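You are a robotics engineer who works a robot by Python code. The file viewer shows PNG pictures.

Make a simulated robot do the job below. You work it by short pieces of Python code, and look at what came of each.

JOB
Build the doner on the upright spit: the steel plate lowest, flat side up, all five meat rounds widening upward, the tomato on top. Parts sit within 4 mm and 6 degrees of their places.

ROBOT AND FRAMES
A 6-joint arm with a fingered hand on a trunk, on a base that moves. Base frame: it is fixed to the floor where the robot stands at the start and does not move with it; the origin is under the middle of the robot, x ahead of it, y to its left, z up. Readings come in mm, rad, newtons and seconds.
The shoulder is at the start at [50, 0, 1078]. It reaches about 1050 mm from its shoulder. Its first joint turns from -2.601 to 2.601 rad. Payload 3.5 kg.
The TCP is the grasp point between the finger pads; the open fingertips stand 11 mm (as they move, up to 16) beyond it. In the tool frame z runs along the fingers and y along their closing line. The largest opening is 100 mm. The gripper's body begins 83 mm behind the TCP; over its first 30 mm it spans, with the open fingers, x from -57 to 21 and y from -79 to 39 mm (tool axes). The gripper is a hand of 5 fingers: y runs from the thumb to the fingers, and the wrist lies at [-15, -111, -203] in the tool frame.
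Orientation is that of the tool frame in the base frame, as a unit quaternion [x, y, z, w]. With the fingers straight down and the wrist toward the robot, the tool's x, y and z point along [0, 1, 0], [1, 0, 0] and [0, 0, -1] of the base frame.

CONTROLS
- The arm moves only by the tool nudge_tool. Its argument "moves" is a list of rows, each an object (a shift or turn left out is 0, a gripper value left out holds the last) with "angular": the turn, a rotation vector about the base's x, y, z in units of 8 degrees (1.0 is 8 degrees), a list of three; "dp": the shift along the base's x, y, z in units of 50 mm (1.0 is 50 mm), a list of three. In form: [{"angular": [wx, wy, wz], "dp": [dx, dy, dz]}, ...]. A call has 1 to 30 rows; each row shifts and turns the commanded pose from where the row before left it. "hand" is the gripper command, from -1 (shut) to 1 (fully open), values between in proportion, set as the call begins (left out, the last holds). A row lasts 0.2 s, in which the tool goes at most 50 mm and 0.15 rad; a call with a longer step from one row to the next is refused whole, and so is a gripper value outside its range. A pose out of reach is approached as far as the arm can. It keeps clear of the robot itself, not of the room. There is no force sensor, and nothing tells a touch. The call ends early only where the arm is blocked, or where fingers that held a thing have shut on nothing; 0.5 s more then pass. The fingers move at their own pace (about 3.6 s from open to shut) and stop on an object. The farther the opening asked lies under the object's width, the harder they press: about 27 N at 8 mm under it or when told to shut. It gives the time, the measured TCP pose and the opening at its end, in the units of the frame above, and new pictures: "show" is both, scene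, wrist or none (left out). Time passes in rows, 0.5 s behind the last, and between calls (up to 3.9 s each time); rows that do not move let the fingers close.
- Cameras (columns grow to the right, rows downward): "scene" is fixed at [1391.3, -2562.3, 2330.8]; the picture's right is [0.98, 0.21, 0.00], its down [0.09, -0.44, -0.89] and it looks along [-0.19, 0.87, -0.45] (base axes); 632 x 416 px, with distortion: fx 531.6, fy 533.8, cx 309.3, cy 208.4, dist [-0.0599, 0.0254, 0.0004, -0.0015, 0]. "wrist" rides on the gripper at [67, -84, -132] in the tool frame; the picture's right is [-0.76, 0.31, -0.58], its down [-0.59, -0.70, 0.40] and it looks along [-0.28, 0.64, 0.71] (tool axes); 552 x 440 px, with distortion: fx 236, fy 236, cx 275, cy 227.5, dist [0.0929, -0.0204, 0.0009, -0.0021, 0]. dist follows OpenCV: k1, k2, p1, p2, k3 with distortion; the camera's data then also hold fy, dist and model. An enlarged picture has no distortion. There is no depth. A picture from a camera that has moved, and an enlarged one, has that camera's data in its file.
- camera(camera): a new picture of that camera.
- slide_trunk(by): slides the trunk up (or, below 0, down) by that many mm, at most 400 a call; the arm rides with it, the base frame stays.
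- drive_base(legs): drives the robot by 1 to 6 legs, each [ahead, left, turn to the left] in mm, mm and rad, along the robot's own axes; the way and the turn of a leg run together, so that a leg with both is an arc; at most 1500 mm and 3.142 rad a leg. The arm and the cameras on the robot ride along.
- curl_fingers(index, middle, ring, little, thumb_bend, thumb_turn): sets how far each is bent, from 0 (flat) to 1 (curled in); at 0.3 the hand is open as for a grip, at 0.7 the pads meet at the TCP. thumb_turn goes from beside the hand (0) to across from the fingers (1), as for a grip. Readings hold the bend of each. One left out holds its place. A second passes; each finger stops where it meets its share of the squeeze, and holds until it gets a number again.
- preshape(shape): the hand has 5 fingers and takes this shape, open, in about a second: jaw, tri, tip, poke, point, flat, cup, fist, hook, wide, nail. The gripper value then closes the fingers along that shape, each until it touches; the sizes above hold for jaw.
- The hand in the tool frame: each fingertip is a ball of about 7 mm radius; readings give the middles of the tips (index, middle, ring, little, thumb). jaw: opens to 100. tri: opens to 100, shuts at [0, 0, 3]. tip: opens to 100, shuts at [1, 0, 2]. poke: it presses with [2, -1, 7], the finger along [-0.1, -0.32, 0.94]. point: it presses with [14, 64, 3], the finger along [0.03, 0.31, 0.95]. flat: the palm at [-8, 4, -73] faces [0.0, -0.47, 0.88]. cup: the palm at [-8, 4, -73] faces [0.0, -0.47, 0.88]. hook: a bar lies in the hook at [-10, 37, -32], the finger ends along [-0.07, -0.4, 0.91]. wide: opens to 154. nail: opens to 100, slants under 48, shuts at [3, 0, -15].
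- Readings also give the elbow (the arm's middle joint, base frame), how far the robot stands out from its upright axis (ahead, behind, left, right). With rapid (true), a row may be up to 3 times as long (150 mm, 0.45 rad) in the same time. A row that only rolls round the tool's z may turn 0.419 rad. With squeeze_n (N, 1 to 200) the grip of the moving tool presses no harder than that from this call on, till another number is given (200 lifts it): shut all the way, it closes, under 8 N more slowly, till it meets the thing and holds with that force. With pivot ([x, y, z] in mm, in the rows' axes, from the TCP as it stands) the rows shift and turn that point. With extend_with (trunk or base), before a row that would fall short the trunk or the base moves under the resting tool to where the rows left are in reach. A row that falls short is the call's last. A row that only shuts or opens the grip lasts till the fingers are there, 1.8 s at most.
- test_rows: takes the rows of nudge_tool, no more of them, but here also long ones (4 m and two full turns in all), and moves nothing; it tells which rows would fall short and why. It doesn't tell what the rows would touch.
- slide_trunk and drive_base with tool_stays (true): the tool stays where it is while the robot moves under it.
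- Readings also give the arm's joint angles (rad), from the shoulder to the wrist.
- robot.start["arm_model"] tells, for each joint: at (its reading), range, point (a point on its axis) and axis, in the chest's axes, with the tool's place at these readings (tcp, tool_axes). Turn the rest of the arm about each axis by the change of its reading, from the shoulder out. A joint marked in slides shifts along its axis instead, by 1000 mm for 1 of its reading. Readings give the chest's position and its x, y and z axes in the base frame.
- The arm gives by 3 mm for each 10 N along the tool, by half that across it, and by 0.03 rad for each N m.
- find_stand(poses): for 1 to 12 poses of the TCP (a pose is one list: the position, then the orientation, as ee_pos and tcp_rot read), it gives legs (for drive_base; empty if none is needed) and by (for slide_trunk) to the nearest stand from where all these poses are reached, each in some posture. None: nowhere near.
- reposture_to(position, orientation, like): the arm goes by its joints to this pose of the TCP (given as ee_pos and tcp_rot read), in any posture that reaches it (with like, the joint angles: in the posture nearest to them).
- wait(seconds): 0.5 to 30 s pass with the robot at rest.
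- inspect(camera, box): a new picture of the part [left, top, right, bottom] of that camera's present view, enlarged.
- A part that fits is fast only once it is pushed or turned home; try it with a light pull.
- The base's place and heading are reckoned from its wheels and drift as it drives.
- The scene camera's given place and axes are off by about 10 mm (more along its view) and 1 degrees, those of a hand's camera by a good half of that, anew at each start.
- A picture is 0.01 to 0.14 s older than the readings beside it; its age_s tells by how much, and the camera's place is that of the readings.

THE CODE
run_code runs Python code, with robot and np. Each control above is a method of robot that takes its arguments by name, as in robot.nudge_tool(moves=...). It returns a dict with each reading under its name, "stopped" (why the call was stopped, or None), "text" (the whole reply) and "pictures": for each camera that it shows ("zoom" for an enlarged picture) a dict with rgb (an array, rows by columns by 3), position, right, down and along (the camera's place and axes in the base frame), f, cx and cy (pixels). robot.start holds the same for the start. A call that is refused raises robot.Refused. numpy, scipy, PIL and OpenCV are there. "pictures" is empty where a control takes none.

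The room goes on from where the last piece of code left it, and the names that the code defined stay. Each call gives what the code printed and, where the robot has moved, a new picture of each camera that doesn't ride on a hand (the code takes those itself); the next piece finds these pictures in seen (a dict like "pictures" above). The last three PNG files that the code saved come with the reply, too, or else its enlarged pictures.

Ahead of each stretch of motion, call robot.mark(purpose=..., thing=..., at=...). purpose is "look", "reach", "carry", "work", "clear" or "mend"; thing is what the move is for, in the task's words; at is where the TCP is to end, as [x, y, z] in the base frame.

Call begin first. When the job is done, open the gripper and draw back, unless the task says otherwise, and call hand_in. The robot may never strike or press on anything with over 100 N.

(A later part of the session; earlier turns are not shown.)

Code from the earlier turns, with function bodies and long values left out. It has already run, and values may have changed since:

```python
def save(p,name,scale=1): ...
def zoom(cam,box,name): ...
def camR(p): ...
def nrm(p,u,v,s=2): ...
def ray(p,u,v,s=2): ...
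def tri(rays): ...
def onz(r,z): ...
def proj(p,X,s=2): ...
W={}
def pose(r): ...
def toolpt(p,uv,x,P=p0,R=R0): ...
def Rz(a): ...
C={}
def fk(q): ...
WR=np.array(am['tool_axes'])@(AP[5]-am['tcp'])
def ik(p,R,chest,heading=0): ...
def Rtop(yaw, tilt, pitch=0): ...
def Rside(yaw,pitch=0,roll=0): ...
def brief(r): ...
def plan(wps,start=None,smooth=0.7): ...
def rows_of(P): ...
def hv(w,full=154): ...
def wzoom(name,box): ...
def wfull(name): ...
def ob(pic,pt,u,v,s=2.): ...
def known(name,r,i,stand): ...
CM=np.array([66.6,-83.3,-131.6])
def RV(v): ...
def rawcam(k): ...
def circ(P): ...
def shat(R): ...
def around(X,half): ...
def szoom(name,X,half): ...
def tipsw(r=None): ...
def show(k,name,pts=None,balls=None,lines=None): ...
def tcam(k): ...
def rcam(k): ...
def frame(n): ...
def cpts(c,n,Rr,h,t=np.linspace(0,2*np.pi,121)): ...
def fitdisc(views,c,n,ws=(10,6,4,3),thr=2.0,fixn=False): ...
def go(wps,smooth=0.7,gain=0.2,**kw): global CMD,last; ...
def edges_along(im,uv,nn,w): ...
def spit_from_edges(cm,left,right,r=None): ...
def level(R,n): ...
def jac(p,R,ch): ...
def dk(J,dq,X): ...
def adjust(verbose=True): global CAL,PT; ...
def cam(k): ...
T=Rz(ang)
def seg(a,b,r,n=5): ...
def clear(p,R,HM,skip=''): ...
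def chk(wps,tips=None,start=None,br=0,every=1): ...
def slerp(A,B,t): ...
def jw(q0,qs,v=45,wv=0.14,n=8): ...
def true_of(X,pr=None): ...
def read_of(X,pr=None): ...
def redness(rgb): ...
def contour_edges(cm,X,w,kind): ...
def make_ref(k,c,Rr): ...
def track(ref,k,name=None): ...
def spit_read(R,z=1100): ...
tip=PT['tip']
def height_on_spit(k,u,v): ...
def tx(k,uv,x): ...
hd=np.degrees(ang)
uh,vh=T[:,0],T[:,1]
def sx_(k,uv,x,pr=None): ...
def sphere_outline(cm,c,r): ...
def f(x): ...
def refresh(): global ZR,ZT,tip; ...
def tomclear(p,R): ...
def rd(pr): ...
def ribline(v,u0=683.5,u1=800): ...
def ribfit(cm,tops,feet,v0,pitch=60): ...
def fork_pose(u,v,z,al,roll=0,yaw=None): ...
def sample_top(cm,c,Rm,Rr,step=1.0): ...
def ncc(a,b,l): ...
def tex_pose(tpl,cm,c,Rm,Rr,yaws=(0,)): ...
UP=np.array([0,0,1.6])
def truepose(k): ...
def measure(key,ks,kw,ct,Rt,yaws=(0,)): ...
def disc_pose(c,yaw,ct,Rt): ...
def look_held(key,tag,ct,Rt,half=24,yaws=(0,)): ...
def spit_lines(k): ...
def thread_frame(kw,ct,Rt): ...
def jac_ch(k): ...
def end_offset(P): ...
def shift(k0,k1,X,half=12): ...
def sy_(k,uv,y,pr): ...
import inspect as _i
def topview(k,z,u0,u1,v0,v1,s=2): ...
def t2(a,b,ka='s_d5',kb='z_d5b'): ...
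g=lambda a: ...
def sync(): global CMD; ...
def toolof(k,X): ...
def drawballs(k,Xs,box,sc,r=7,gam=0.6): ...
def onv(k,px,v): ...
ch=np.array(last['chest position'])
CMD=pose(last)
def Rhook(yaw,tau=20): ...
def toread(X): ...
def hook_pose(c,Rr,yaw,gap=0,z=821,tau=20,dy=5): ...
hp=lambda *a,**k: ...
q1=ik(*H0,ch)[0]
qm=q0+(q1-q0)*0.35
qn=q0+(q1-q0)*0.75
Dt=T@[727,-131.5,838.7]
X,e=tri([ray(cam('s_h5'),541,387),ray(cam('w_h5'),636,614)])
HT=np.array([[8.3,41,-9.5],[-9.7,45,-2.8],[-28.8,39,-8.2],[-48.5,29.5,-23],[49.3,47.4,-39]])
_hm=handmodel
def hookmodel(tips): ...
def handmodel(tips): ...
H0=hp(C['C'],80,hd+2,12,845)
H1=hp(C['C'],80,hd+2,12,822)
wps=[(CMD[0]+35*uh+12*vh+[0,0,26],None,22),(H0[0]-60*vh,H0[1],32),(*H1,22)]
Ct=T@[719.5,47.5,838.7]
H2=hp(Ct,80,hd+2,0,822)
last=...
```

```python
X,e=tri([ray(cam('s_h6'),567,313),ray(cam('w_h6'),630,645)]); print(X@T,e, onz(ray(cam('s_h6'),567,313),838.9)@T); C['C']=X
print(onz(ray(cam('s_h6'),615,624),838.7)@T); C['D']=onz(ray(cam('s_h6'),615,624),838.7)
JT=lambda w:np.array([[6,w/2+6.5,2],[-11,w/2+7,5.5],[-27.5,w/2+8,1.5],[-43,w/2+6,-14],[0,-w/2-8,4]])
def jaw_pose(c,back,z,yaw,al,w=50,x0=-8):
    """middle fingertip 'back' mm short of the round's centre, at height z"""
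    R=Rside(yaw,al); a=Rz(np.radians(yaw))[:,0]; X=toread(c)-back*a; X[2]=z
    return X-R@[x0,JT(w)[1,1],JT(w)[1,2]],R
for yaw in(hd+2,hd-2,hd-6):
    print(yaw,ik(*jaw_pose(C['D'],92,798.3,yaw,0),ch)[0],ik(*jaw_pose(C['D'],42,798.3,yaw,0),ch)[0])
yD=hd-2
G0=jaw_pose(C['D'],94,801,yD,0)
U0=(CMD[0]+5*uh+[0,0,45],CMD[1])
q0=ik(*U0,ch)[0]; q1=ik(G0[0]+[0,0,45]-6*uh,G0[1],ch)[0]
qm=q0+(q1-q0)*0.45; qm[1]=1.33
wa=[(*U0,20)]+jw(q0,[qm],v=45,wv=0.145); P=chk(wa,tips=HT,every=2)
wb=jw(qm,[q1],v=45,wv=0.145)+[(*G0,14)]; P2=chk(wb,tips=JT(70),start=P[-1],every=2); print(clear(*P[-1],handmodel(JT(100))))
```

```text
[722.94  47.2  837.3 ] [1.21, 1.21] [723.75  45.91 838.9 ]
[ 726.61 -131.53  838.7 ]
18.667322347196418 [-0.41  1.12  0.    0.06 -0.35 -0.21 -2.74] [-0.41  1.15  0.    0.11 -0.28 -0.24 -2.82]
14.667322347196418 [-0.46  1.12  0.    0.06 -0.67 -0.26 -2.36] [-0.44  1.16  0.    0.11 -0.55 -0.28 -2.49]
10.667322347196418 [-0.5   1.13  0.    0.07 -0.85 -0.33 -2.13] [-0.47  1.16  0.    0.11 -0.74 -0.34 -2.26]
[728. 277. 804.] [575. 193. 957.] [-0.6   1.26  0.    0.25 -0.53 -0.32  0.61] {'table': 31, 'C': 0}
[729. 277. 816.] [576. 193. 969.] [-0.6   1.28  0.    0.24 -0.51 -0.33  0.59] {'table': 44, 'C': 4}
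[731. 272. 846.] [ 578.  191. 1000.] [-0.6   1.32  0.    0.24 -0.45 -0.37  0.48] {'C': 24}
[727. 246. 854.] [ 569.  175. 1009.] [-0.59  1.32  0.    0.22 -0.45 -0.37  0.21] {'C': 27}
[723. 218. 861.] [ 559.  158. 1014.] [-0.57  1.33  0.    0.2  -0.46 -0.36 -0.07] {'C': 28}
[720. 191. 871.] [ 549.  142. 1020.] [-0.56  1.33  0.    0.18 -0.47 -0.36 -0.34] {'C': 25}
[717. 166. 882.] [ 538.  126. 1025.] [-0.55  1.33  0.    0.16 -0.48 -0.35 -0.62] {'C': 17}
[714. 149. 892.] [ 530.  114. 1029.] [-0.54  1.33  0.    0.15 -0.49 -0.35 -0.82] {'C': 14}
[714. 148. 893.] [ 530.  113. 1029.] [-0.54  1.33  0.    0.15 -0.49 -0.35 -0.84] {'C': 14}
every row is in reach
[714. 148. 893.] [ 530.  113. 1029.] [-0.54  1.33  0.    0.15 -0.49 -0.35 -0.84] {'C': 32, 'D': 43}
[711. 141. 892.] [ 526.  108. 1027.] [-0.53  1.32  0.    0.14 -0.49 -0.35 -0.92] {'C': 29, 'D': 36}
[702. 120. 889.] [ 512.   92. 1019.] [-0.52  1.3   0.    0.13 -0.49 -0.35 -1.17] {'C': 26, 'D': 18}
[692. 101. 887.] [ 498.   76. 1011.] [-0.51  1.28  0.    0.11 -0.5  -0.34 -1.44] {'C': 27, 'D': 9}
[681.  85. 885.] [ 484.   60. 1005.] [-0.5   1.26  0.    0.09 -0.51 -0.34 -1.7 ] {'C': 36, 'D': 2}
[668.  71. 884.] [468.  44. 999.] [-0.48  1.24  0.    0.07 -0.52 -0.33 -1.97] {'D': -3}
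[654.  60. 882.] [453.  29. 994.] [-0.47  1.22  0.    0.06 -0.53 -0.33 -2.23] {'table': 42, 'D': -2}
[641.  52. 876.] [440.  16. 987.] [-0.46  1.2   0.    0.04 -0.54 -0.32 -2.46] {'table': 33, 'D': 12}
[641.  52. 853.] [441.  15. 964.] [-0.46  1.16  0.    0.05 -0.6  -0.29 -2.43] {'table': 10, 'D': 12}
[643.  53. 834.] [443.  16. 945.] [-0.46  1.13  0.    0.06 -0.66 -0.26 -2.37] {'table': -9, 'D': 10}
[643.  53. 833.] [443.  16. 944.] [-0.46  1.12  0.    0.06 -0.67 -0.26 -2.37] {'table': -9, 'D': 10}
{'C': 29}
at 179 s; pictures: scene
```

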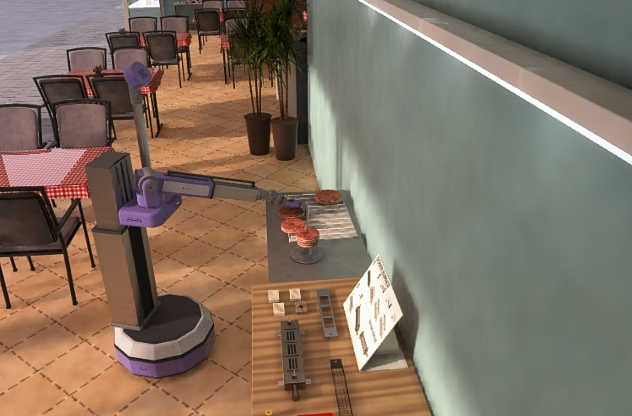

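```python
def jawmodel(tips):
    S=[]; M=[(6,29.5,-78),(-11,31,-78),(-28,27,-78),(-46,17,-78)]
    for m,t in zip(M,tips[:4]): m=np.array(m,float); k=(m+t)/2; S+=seg(m,k,9.5)+seg(k,t,7.5)+[np.r_[m,12]]
    S+=seg((5,-38,-95),(2,-44,-62),15,3)+seg((0,-45,-52),tips[4],8.5)
    for x in (10,-10,-30,-48): S+=seg((x,22 if x>-40 else 12,-80),(max(min(x,5),-35),-55,-122),11,7)
    m=np.array([0,0.6023,0.7983]); S+=seg(WR+m*70,WR+m*45,40,2)+[np.r_[WR,50]]+[np.r_[CM+[3,-6,-7],22]]
    return np.array(S)
def handmodel(tips): tips=np.array(tips,float); return hookmodel(tips) if tips[4][0]>30 else jawmodel(tips)
G0=jaw_pose(C['D'],100,812,yD,0)
U0=(CMD[0]+5*uh+[0,0,48],CMD[1])
q0=ik(*U0,ch)[0]; q1=ik(G0[0]+[0,0,45]-12*uh,G0[1],ch)[0]
qm=q0+(q1-q0)*0.45; qm[1]=1.345; qm[3]-=0.015
wa=[(*U0,20)]+jw(q0,[qm],v=45,wv=0.145); wb=jw(qm,[q1],v=45,wv=0.145)+[(*G0,16)]
P=plan(wa,CMD); P2=plan(wb,P[-1])
def minclear(P,tips,skip=''):
    HM=handmodel(tips); o={}
    for p,R in P:
        for k,v in clear(p,R,HM,skip).items(): o[k]=min(v,o.get(k,99))
    return o
m1,m2=minclear(P[4:],HT),minclear(P2,JT(60)); print(m1,m2,minclear(P2[:8],JT(100)))
assert min(m1.values())>12 and min(m2.values())>12
robot.mark(purpose='reach',thing='third meat round',at=[float(x) for x in jaw_pose(C['D'],42,798.3,yD,0)[0]])
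last=go(wa); last=robot.preshape(shape='jaw'); brief(last)
last=go(wb,hand=hv(50,100),squeeze_n=200)
print(tipsw()@T)
szoom('s_j1',T@[640,-135,825],22); wfull('w_j1'); show('w_j1','b.png'); show('s_j1','a.png')
```

```text
{'C': 25} {'C': 44, 'D': 14, 'table': 16} {'C': 28, 'D': 7}
15 rows; off [-1.26 -0.98  0.03] [-0.18 -0.14 -0.11]
t 182.6 stopped None pos [696.4, 138.4, 908.3] rot [0.079, 0.861, -0.155, 0.478] w 39.9 
 bend [0.49, 0.41, 0.47, 0.58, 0.72, 0.14] tips [[9.7, 40.1, -8.1], [-9.7, 44.7, -2.9], [-28.8, 39.0, -8.2], [-48.2, 28.3, -23.0], [49.4, 47.3, -39.4]] 
 q [-0.541, 1.347, 0.0, 0.126, -0.487, -0.361, -0.84] chest [-44.0, -200.8, 1178.1]
t 183.5 stopped None pos [696.4, 138.4, 908.1] rot [0.079, 0.862, -0.156, 0.476] w 98.9 
 bend [0.32, 0.31, 0.29, 0.33, 0.13, 0.88] tips [[5.6, 54.6, 0.0], [-10.9, 55.7, 3.2], [-28.0, 59.4, 0.5], [-43.6, 51.8, -20.3], [6.1, -51.7, 5.1]] 
 q [-0.541, 1.347, 0.0, 0.126, -0.489, -0.361, -0.836] chest [-44.0, -200.8, 1178.1]
18 rows; off [0.93 0.7  0.4 ] [-0.01  0.11 -0.08]
t 187.4 stopped None pos [638.6, 52.0, 844.4] rot [0.56, -0.433, 0.432, -0.559] w 51.8 
 bend [0.5, 0.5, 0.5, 0.5, 0.5, 1.0] tips [[5.9, 32.6, 4.7], [-11.0, 32.4, 3.5], [-27.9, 32.3, 0.8], [-42.7, 34.3, -13.6], [-0.1, -33.0, 2.7]] 
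 q [-0.463, 1.141, 0.0, 0.052, -0.634, -0.279, -2.402] chest [-44.2, -201.1, 1178.1]
[[ 631.1  -139.4   811.79]
 [ 630.52 -122.47  812.  ]
 [ 628.43 -105.48  812.11]
 [ 614.57  -90.17  810.14]
 [ 629.45 -133.35  877.39]]
at 187 s; pictures: scene, b.png, a.png
```

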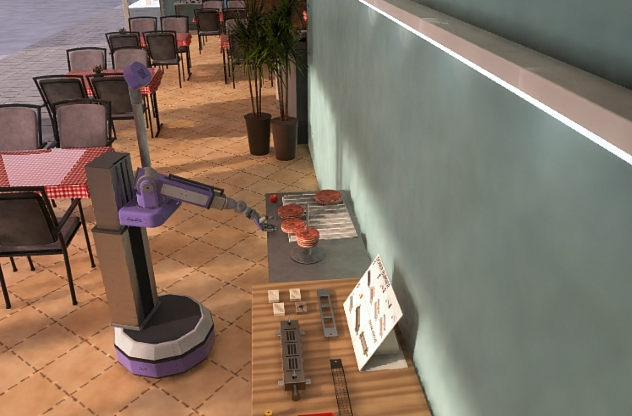

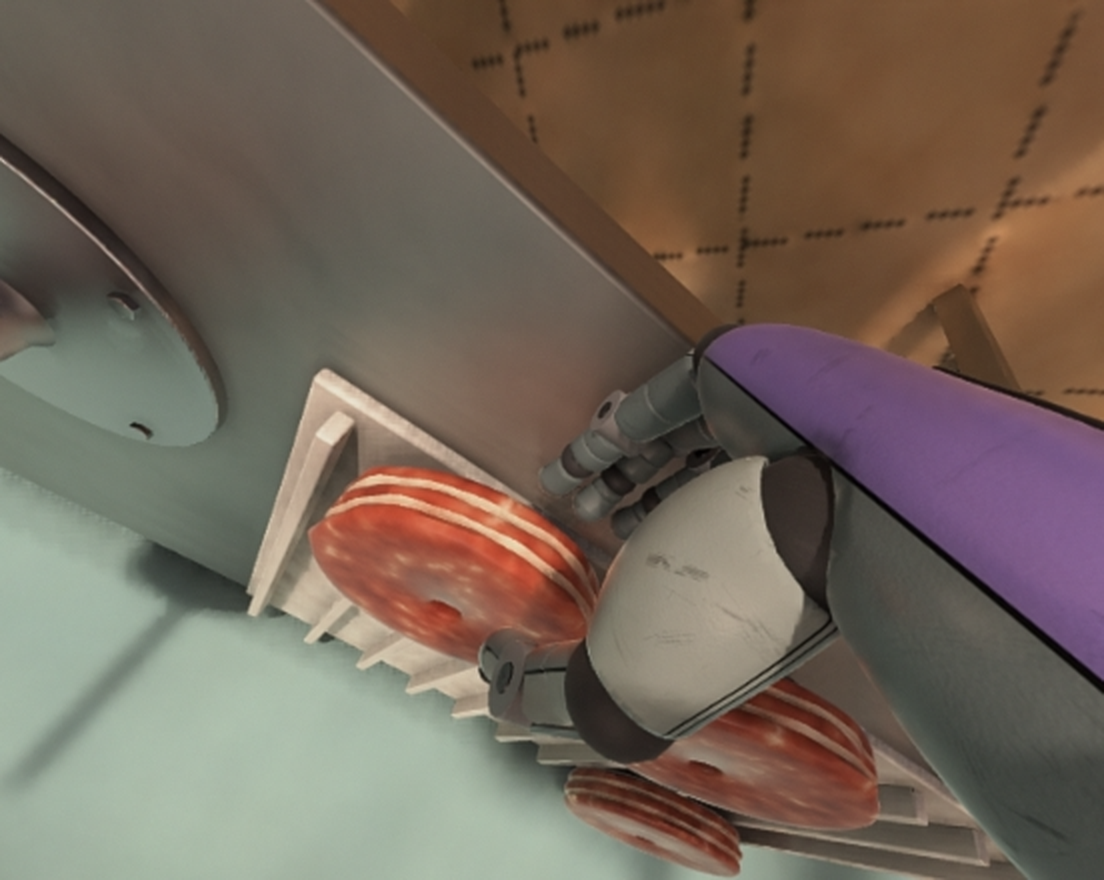

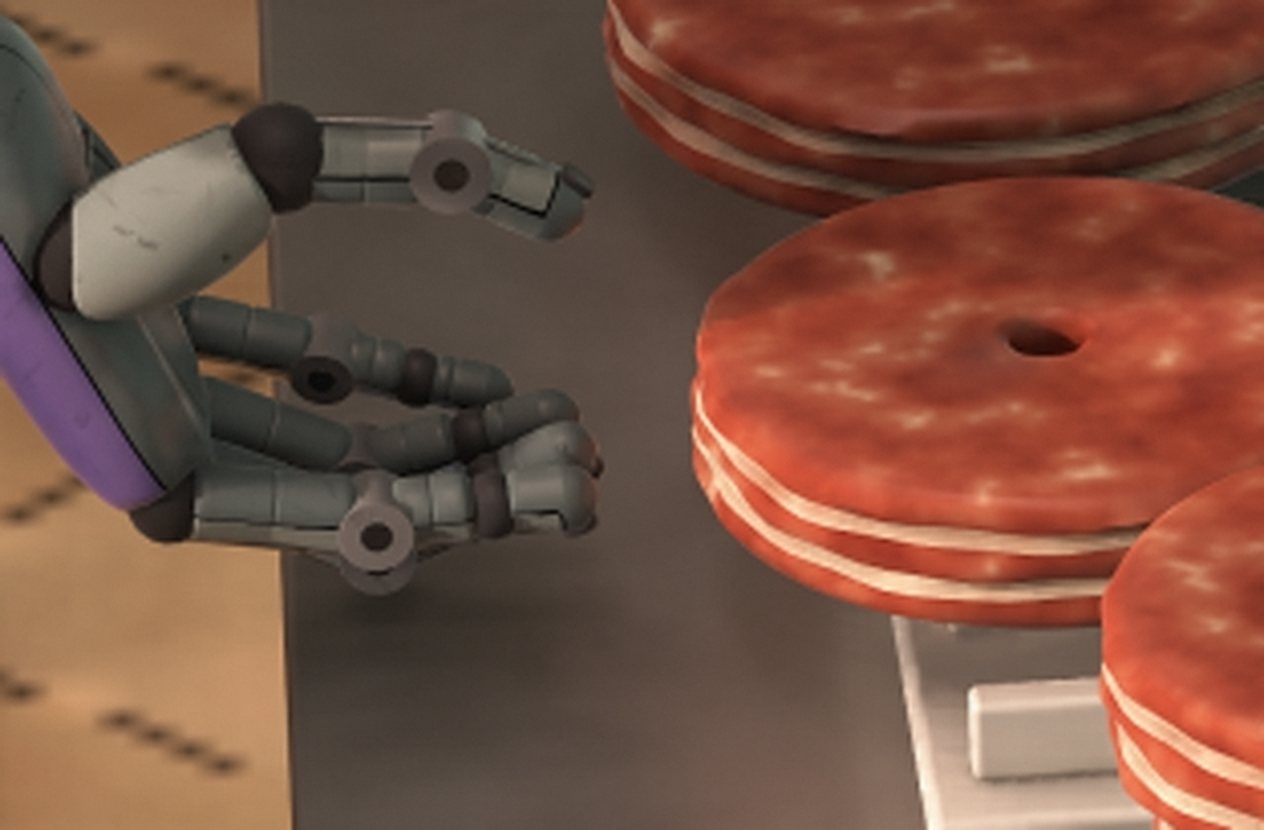

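```python
wzoom('z_j1',[255,165,385,295])
X,e=tri([ray(cam('s_j1'),377,538),ray(cam('w_j1'),605,410)]); print('idx PIP',X@T,e,toolof('w_j1',X))
handmodel=lambda tips: hookmodel(np.array(tips,float)) if tips[4][0]>30 else _hm(tips)
JT=lambda w:np.array([[6,w/2+6.5,3-(w/100)**2*3],[-11,w/2+7,4],[-27.5,w/2+8,0.5],[-43,w/2+5,-12-9*(w/100)**2],[0,-w/2-8,3]])
G0=jaw_pose(C['D'],92,809,yD,-8,100)
last=go([(*G0,4,0.03)],hand=1)
last=robot.nudge_tool(moves=[{'dp':[0,0,0]}],hand=1); brief(last)
print(tipsw()@T)
szoom('s_j2',T@[630,-135,815],18); wzoom('z_j2',[265,145,395,275]); show('z_j2','b.png'); show('s_j2','a.png')
```

```text
idx PIP [ 589.25 -149.54  808.97] [0.78, 0.78] [ 15.01  36.35 -31.92]
9 rows; off [0.08 0.09 0.31] [-0.29  0.16 -0.11]
t 189.4 stopped None pos [639.3, 51.8, 865.2] rot [-0.521, 0.401, -0.462, 0.595] w 99.8 
 bend [0.3, 0.3, 0.29, 0.31, 0.27, 0.98] tips [[5.8, 55.1, -0.3], [-11.3, 57.0, 4.6], [-27.9, 57.3, 1.0], [-43.0, 53.0, -20.2], [0.0, -58.0, 3.0]] 
 q [-0.468, 1.117, 0.0, 0.044, -1.236, -0.197, -1.81] chest [-44.2, -201.1, 1178.1]
t 189.6 stopped None pos [639.2, 51.8, 865.2] rot [-0.521, 0.402, -0.462, 0.595] w 99.8 
 bend [0.3, 0.3, 0.29, 0.31, 0.27, 0.98] tips [[5.8, 55.1, -0.3], [-11.3, 57.0, 4.6], [-27.9, 57.3, 1.0], [-43.0, 53.0, -20.2], [0.0, -58.0, 3.0]] 
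 q [-0.468, 1.117, 0.0, 0.044, -1.237, -0.197, -1.808] chest [-44.2, -201.1, 1178.1]
[[ 634.08 -139.94  810.58]
 [ 639.83 -123.05  809.3 ]
 [ 636.94 -106.33  808.47]
 [ 615.94  -90.42  809.84]
 [ 622.39 -133.35  923.08]]
at 190 s; pictures: scene, b.png, a.png
```

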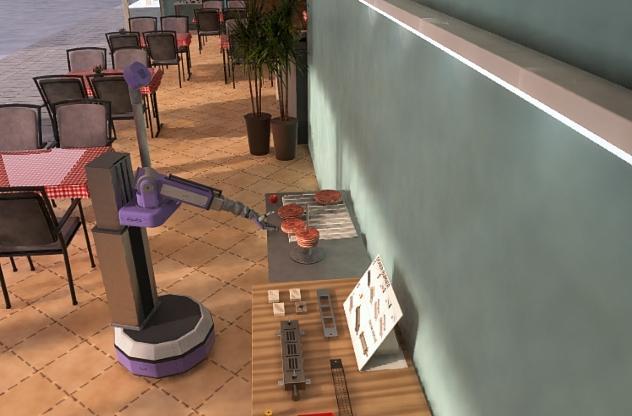

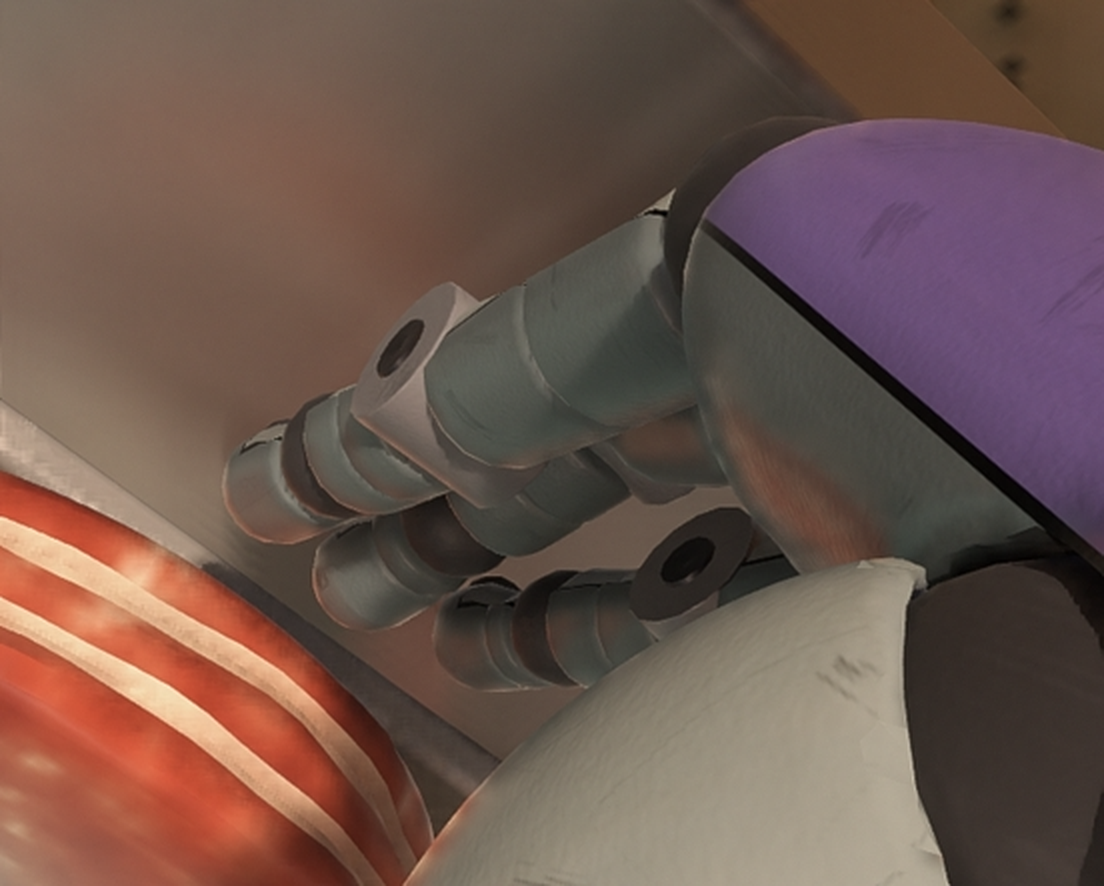

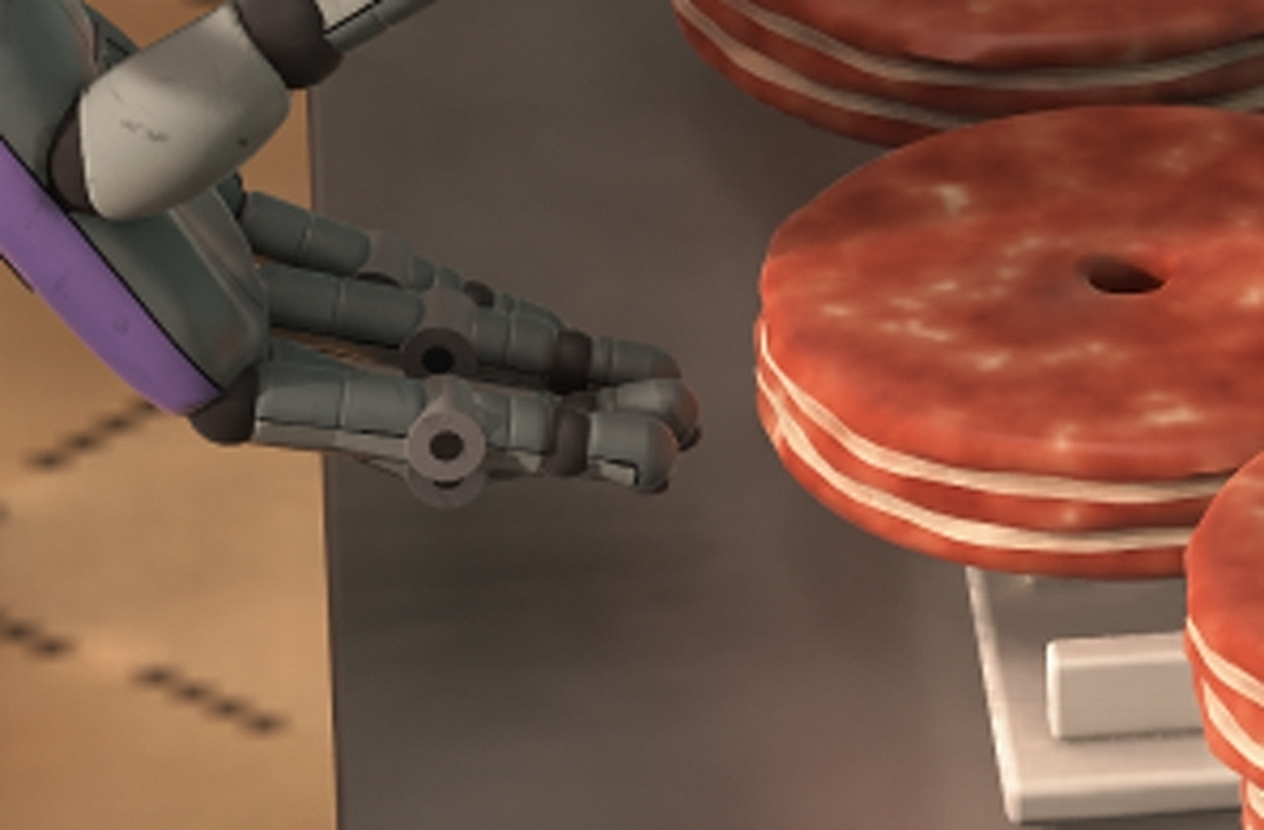

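```python
for n,a,b in[('idxPIP',(447,445),(400,348)),('ringPIP',(437,358),(688,560)),('idx',(637,453),(282,484)),('mid',(657,420),(366,576)),('ring',(642,385),(480,642))]:
    X,e=tri([ray(cam('s_j2'),*a),ray(cam('z_j2'),*b)]); print(n,X@T,e,toolof('z_j2',X))
    if n=='idxPIP': vi=X@vh
for dv in(15.5,17.5): X=onv('s_j2',(447/2,467.5/2),vi+dv); print('midPIP',X@T,toolof('z_j2',X))
X=onv('s_j1',(378/2,560/2),-149.5+16.5); print('midPIP w50',X@T,toolof('w_j1',X))
print(truepose('z_j2')[0]@T,CMD[0]@T)
# table height: board corner foot
for px in[(1012,820),(1008,781),(1055,738),(1052,648)]: print(px,onz(ray(cam('s_j2'),*px),790.8)@T)
v_=onz(ray(cam('s_j2'),1008,781),790.8)@vh; print(onv('s_j2',(506,410.5),v_-1)@T)
X,e=tri([ray(cam('s_j1'),975,780),ray(cam('w_j1'),339,412)]); print('foot',X@T,e)
```

```text
idxPIP [ 594.26 -150.42  818.18] [0.41, 0.41] [ 14.8   44.67 -33.52]
ringPIP [ 593.12 -112.08  816.42] [0.25, 0.25] [-23.47  45.89 -36.3 ]
idx [ 631.16 -142.46  810.44] [0.1, 0.1] [ 5.41 57.16  1.71]
mid [ 635.85 -125.77  809.13] [0.95, 0.95] [-11.45  58.92   5.56]
ring [ 633.47 -108.88  807.98] [1.2, 1.2] [-28.25  59.58   2.42]
midPIP [ 594.35 -134.92  804.78] [ -0.75  57.81 -35.79]
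midPIP [ 594.35 -132.92  803.65] [ -2.76  58.9  -36.01]
midPIP w50 [ 589.78 -133.    795.08] [ -1.56  50.22 -31.91]
[ 622.08 -136.44  866.84] [ 627.22 -133.79  864.95]
(1012, 820) [ 697.61 -255.71  790.8 ]
(1008, 781) [ 697.6  -241.19  790.8 ]
(1055, 738) [ 707.34 -225.98  790.8 ]
(1052, 648) [ 708.61 -191.79  790.8 ]
[ 698.21 -242.19  782.46]
foot [ 706.52 -226.85  791.08] [0.27, 0.27]
at 190 s; pictures: none, as the robot has not moved
```

```python
def jaw_pose(c,back,z,yaw,al,w=50,x0=-8,roll=0):
    R=Rside(yaw,al,roll); a=Rz(np.radians(yaw))[:,0]; X=toread(c)-back*a; X[2]=z
    return X-R@[x0,JT(w)[1,1],JT(w)[1,2]],R
G1=jaw_pose(C['D'],82,796.2,yD,-5,100,roll=3.5); G2=jaw_pose(C['D'],43,795.6,yD,-5,100,roll=3.5)
last=go([(*G1,5,0.03),(*G2,7)],smooth=0.5,gain=0)
print(tipsw()@T)
szoom('s_j3',T@[670,-135,815],18); wzoom('z_j3',[200,140,400,340]); show('z_j3','b.png'); show('s_j3','a.png',[C['D']])
```

```text
12 rows; off [ 0.86 -0.74 -0.34] [ 0.07  0.11 -0.18]
t 192.7 stopped None pos [691.2, 60.8, 851.1] rot [-0.52, 0.432, -0.434, 0.595] w 99.9 
 bend [0.3, 0.3, 0.3, 0.31, 0.27, 0.98] tips [[6.0, 56.2, -0.3], [-11.3, 57.0, 4.6], [-28.5, 57.2, 0.1], [-43.0, 53.0, -20.2], [0.0, -58.0, 3.0]] 
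 q [-0.428, 1.154, 0.0, 0.094, -0.663, -0.185, -2.34] chest [-44.1, -201.1, 1178.1]
[[ 684.01 -142.64  794.81]
 [ 689.62 -125.55  795.52]
 [ 685.81 -108.19  796.02]
 [ 665.79  -93.1   799.37]
 [ 677.49 -143.57  909.03]]
at 193 s; pictures: scene, b.png, a.png
```

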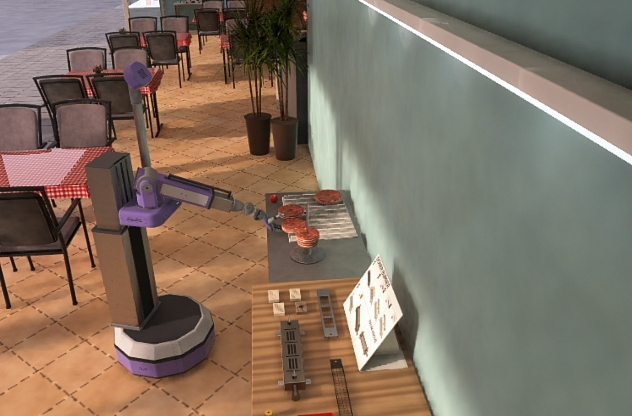

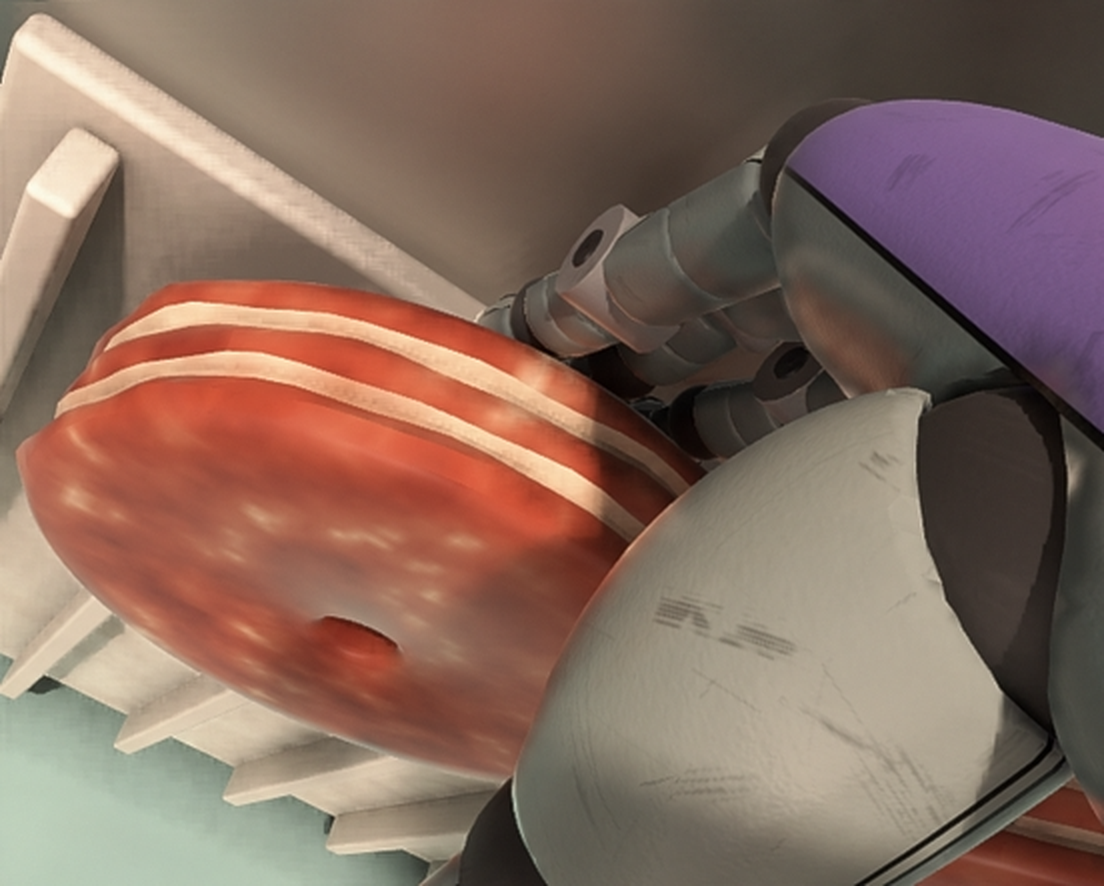

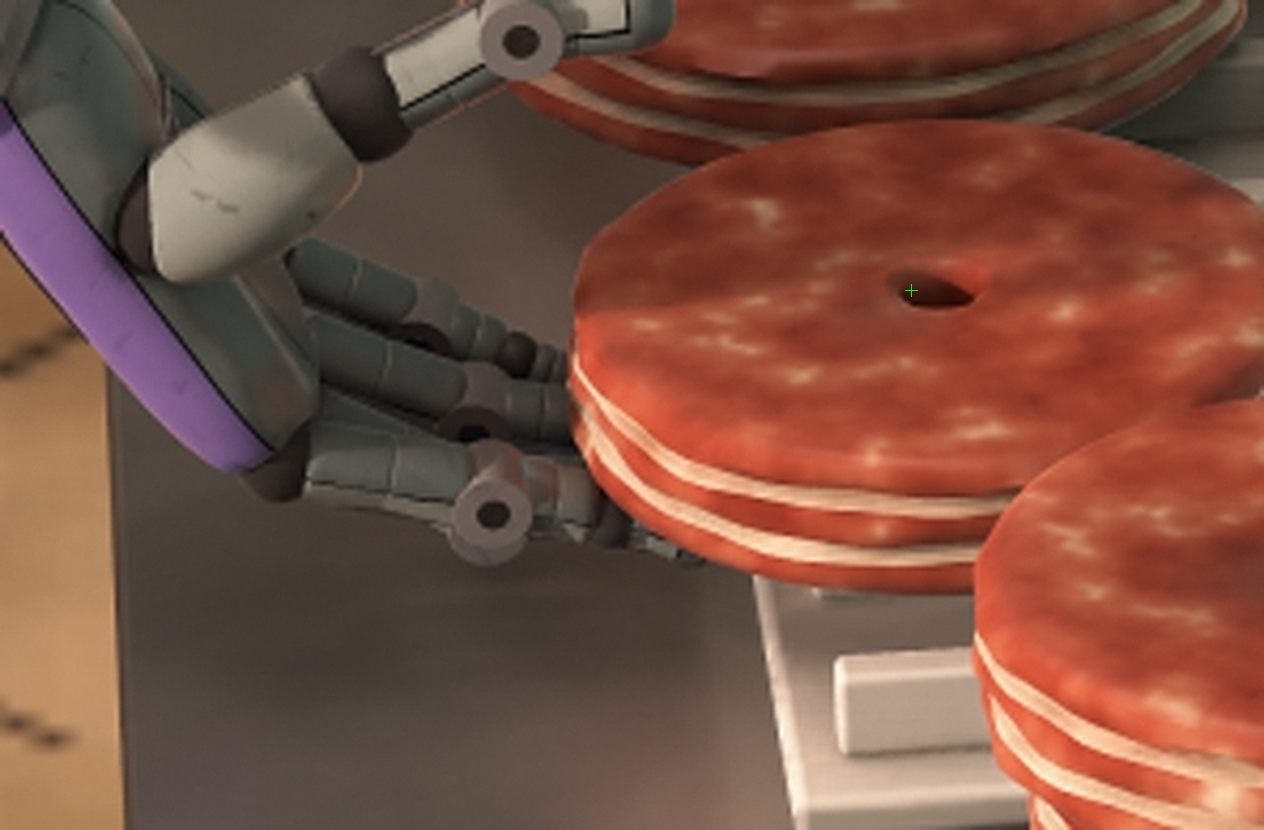

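```python
G3=jaw_pose(C['D'],42,821,yD,2,32)
def zero(n): return [{'dp':[0,0,0]}]*n
def close_on(G3,n=11):
    global last,CMD
    P=[(CMD[0]+(G3[0]-CMD[0])*t,slerp(CMD[1],G3[1],t)) for t in np.linspace(0,1,n+1)]
    last=robot.nudge_tool(moves=zero(1)+rows_of(P)+zero(2),hand=-1); CMD=G3; print('off',pose(last)[0]-CMD[0]); brief(last)
close_on(G3)
szoom('s_j4',T@[690,-135,825],20); wzoom('z_j4',[130,170,370,370]); show('z_j4','b.png'); show('s_j4','a.png',[C['D']])
```

```text
off [-0.71 -0.87 -0.93]
t 198.9 stopped None pos [695.3, 65.7, 843.2] rot [0.568, -0.438, 0.426, -0.552] w 41.4 
 bend [0.48, 0.48, 0.39, 0.54, 0.62, 1.0] tips [[6.2, 33.6, 4.5], [-11.1, 33.6, 5.3], [-27.6, 44.3, 1.7], [-43.1, 30.1, -12.8], [2.6, -8.0, -3.5]] 
 q [-0.438, 1.192, 0.0, 0.106, -0.45, -0.333, -2.597] chest [-44.2, -201.1, 1178.1]
at 199 s; pictures: scene, b.png, a.png
```

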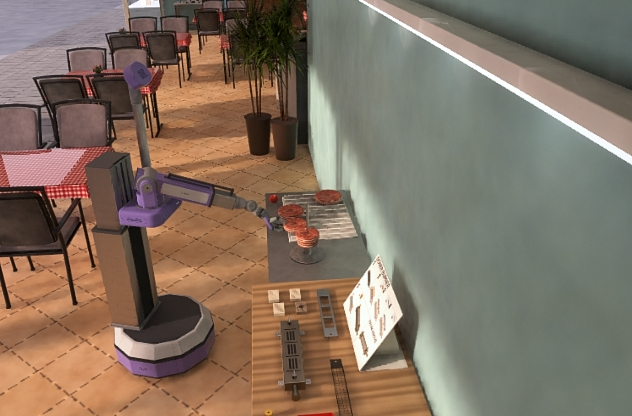

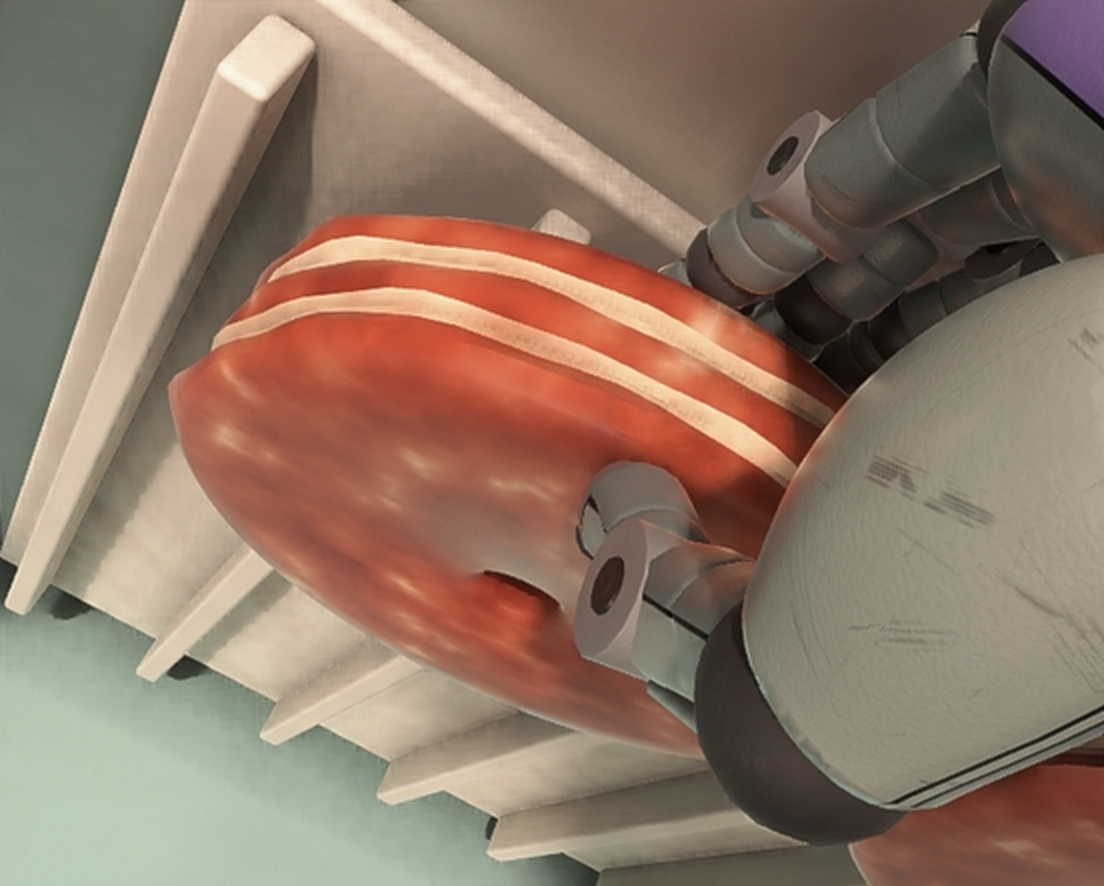

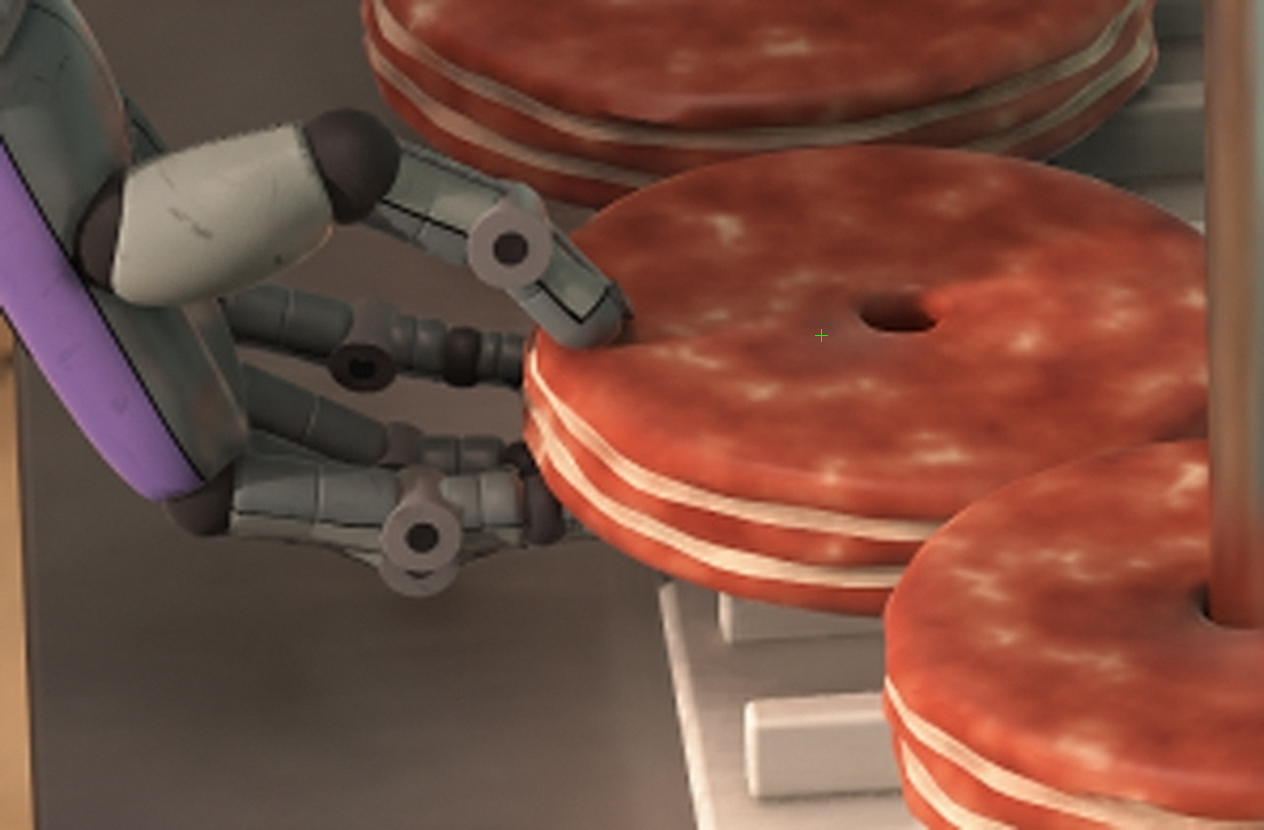

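```python
robot.mark(purpose='carry',thing='third meat round',at=[820.,-130.,965.])
last=go([(CMD[0]+[0,0,22],Rside(yD,-2),5)])
szoom('s_j5',T@[700,-135,845],20); wzoom('z_j5',[130,170,370,370]); show('z_j5','b.png'); show('s_j5','a.png',[C['D']])
```

```text
8 rows; off [ 0.69 -0.47 -0.13] [ 0.02  0.1  -0.24]
t 201.8 stopped None pos [696.7, 66.1, 866.0] rot [-0.549, 0.426, -0.44, 0.568] w 38.1 
 bend [0.49, 0.47, 0.39, 0.56, 0.64, 1.0] tips [[6.2, 33.6, 4.5], [-10.2, 35.6, 4.9], [-27.6, 44.3, 1.7], [-43.2, 28.3, -12.2], [0.7, -8.8, -1.4]] 
 q [-0.44, 1.203, 0.0, 0.096, -0.553, -0.291, -2.498] chest [-43.5, -200.9, 1178.0]
at 202 s; pictures: scene, b.png, a.png
```

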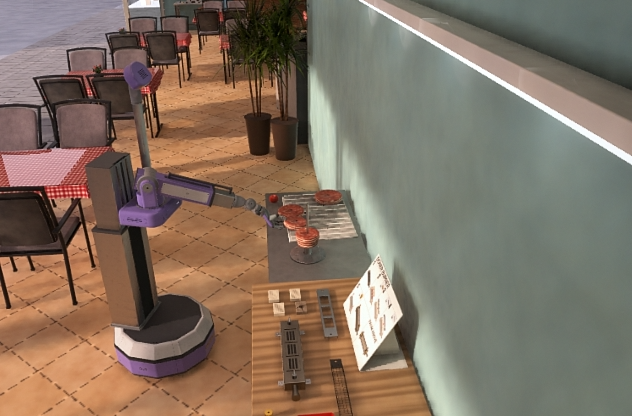

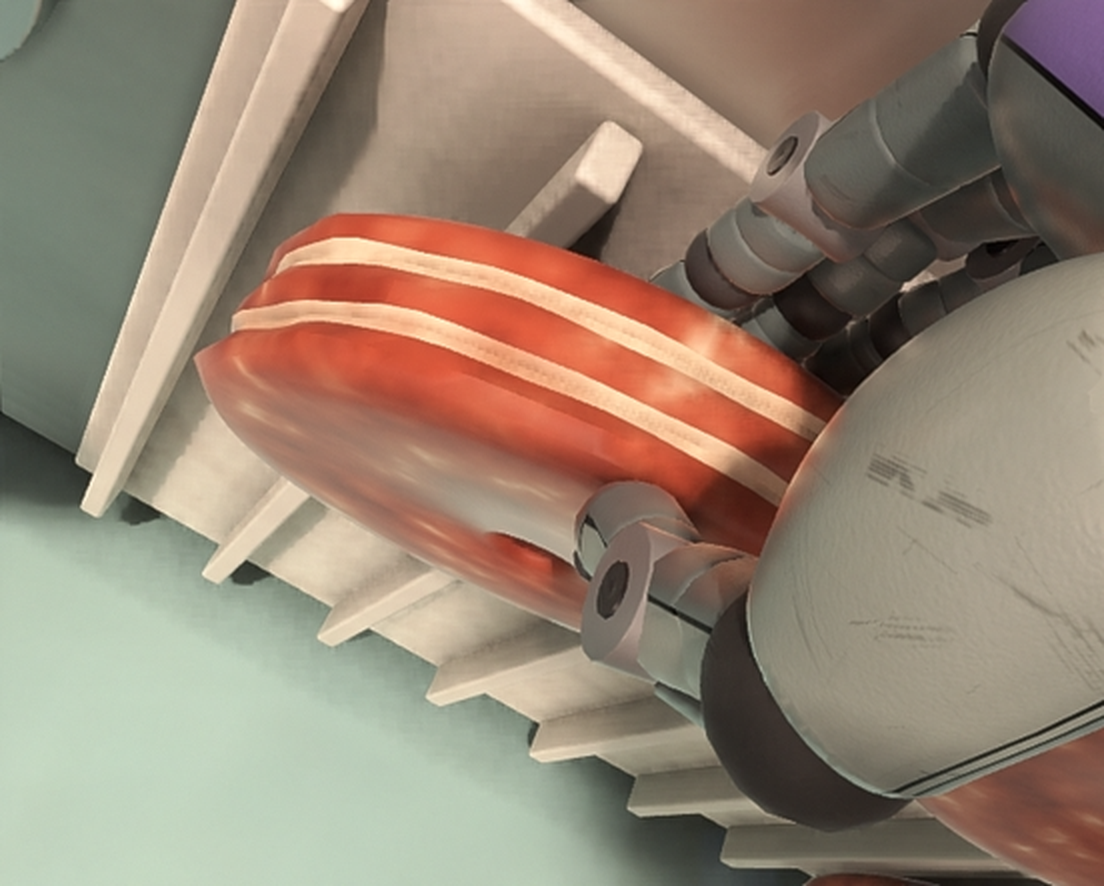

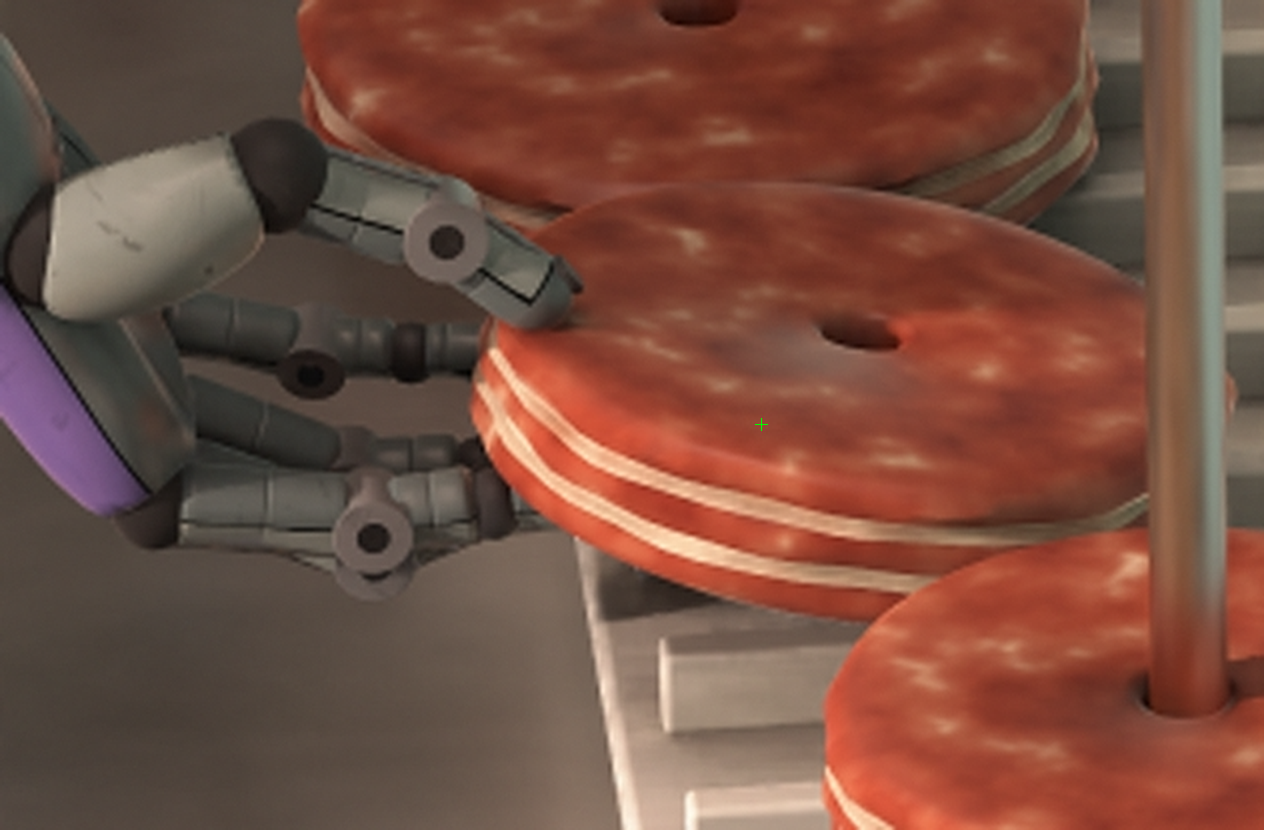

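```python
def guess(ks,kw,a,b,tilt):
    X,e=tri([ray(cam(ks),*a),ray(cam(kw),*b)]); Rm=RV(np.radians(tilt)*vh); p,R=truepose(kw); print(X@T,e)
    return (X+Rm@UP-p)@R,R.T@Rm
def far_gap(c,Rm,Rr):
    th=np.linspace(0,2*np.pi,360); P=c-32*Rm[:,2]+Rr*(np.outer(np.cos(th),Rm[:,0])+np.outer(np.sin(th),Rm[:,1])); U=P@T
    m=(np.abs(np.abs(U[:,1]-c@vh)-30)<5)&(U[:,0]>c@uh); return U[m,2].min()-809.3
for ks,kw,a,b,t in[('s_j4','z_j4',(898,312),(522,585),4),('s_j5','z_j5',(860,332),(525,540),13)]:
    ct,Rt=guess(ks,kw,a,b,t); ct,Rt,c,Rm=measure('D',ks,kw,ct,Rt,yaws=(-8,-4,0,4,8)); print(c@T,Rm[:,2]@T*57.3,'gap',far_gap(c,Rm,70))
```

```text
[ 741.5  -129.17  840.3 ] [1.24, 1.24]
top centre [747.35  87.1  843.21] gap [0.5, 0.5] lean scene [3.02 0.97] wrist [3.82 0.3 ] ncc 0.78 0.51 
 in hand [-9.92 -1.24 60.43] [  0.14 -57.28   1.56] change [ 1.77 -1.29 -0.66] [ 0.65 -3.78  0.35]
[ 740.93 -130.91  843.21] [ 3.34 -0.2  57.2 ] gap -1.9159512849082603
[ 746.02 -131.69  857.16] [0.83, 0.83]
top centre [751.75  88.92 858.59] gap [0.14, 0.14] lean scene [8.27 6.31] wrist [9.02 6.46] ncc 0.74 0.43 
 in hand [-10.86  10.28  64.11] [ -4.01 -55.97  11.6 ] change [-1.23  0.11 -0.76] [ 3.   -3.28 -2.86]
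[ 745.66 -130.43  858.59] [ 9.96  3.65 56.31] gap 4.898872820749716
at 202 s; pictures: none, as the robot has not moved
```

```python
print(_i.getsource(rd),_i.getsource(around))
def disc_pose2(kw,c,yaw,ct,Rt,tilt=0):
    p,R=truepose(kw); pr,Rr=W[kw]; Rl=level(R,Rt[:,2]); z=Rl[:,2]; Rl=Rz(np.radians(yaw)-np.arctan2(z[1],z[0]))@Rl
    Rl=RV(-np.radians(tilt)*Rz(np.radians(yaw))[:,1])@Rl
    return np.array(c,float)-Rl@ct+(pr-p),Rl@R.T@Rr
L1=disc_pose2('z_j5',c+[0,0,22],yD,ct,Rt); print(ik(*L1,ch)[0])
last=go([(*L1,6,0.035)])
def look2(key,tag,ct,Rt,half=22):
    p,R=pose(last); c=p+R@ct
    szoom('s_'+tag,c+[0,0,-15]-30*R[:,2],half); wzoom('w_'+tag,[130,170,370,370] if key=='D' else [110,160,370,380])
    out=measure(key,'s_'+tag,'w_'+tag,ct,Rt); show('s_'+tag,'a.png',[out[2],tip]); show('w_'+tag,'b.png',[out[2]]); return out
ct,Rt,c,Rm=look2('D','j6',ct,Rt)
```

```text
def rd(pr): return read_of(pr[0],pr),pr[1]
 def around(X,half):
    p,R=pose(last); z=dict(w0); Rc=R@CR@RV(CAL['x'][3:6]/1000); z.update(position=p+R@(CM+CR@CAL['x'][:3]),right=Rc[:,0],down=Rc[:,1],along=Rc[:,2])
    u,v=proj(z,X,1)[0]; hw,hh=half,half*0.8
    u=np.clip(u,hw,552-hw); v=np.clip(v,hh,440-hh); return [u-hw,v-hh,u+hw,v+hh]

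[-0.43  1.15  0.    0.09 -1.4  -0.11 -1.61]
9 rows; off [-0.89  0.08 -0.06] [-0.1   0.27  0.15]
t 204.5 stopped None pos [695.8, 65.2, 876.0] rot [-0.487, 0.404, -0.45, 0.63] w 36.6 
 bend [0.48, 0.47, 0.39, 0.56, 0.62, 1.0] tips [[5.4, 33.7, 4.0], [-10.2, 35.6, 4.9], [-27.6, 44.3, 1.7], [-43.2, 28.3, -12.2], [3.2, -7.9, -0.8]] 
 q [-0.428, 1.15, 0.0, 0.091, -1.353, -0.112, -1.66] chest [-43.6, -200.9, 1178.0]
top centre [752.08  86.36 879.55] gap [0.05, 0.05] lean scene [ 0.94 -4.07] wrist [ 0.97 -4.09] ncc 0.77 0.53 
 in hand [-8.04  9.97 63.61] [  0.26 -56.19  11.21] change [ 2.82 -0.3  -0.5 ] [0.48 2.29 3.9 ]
at 205 s; pictures: scene, a.png, b.png
```

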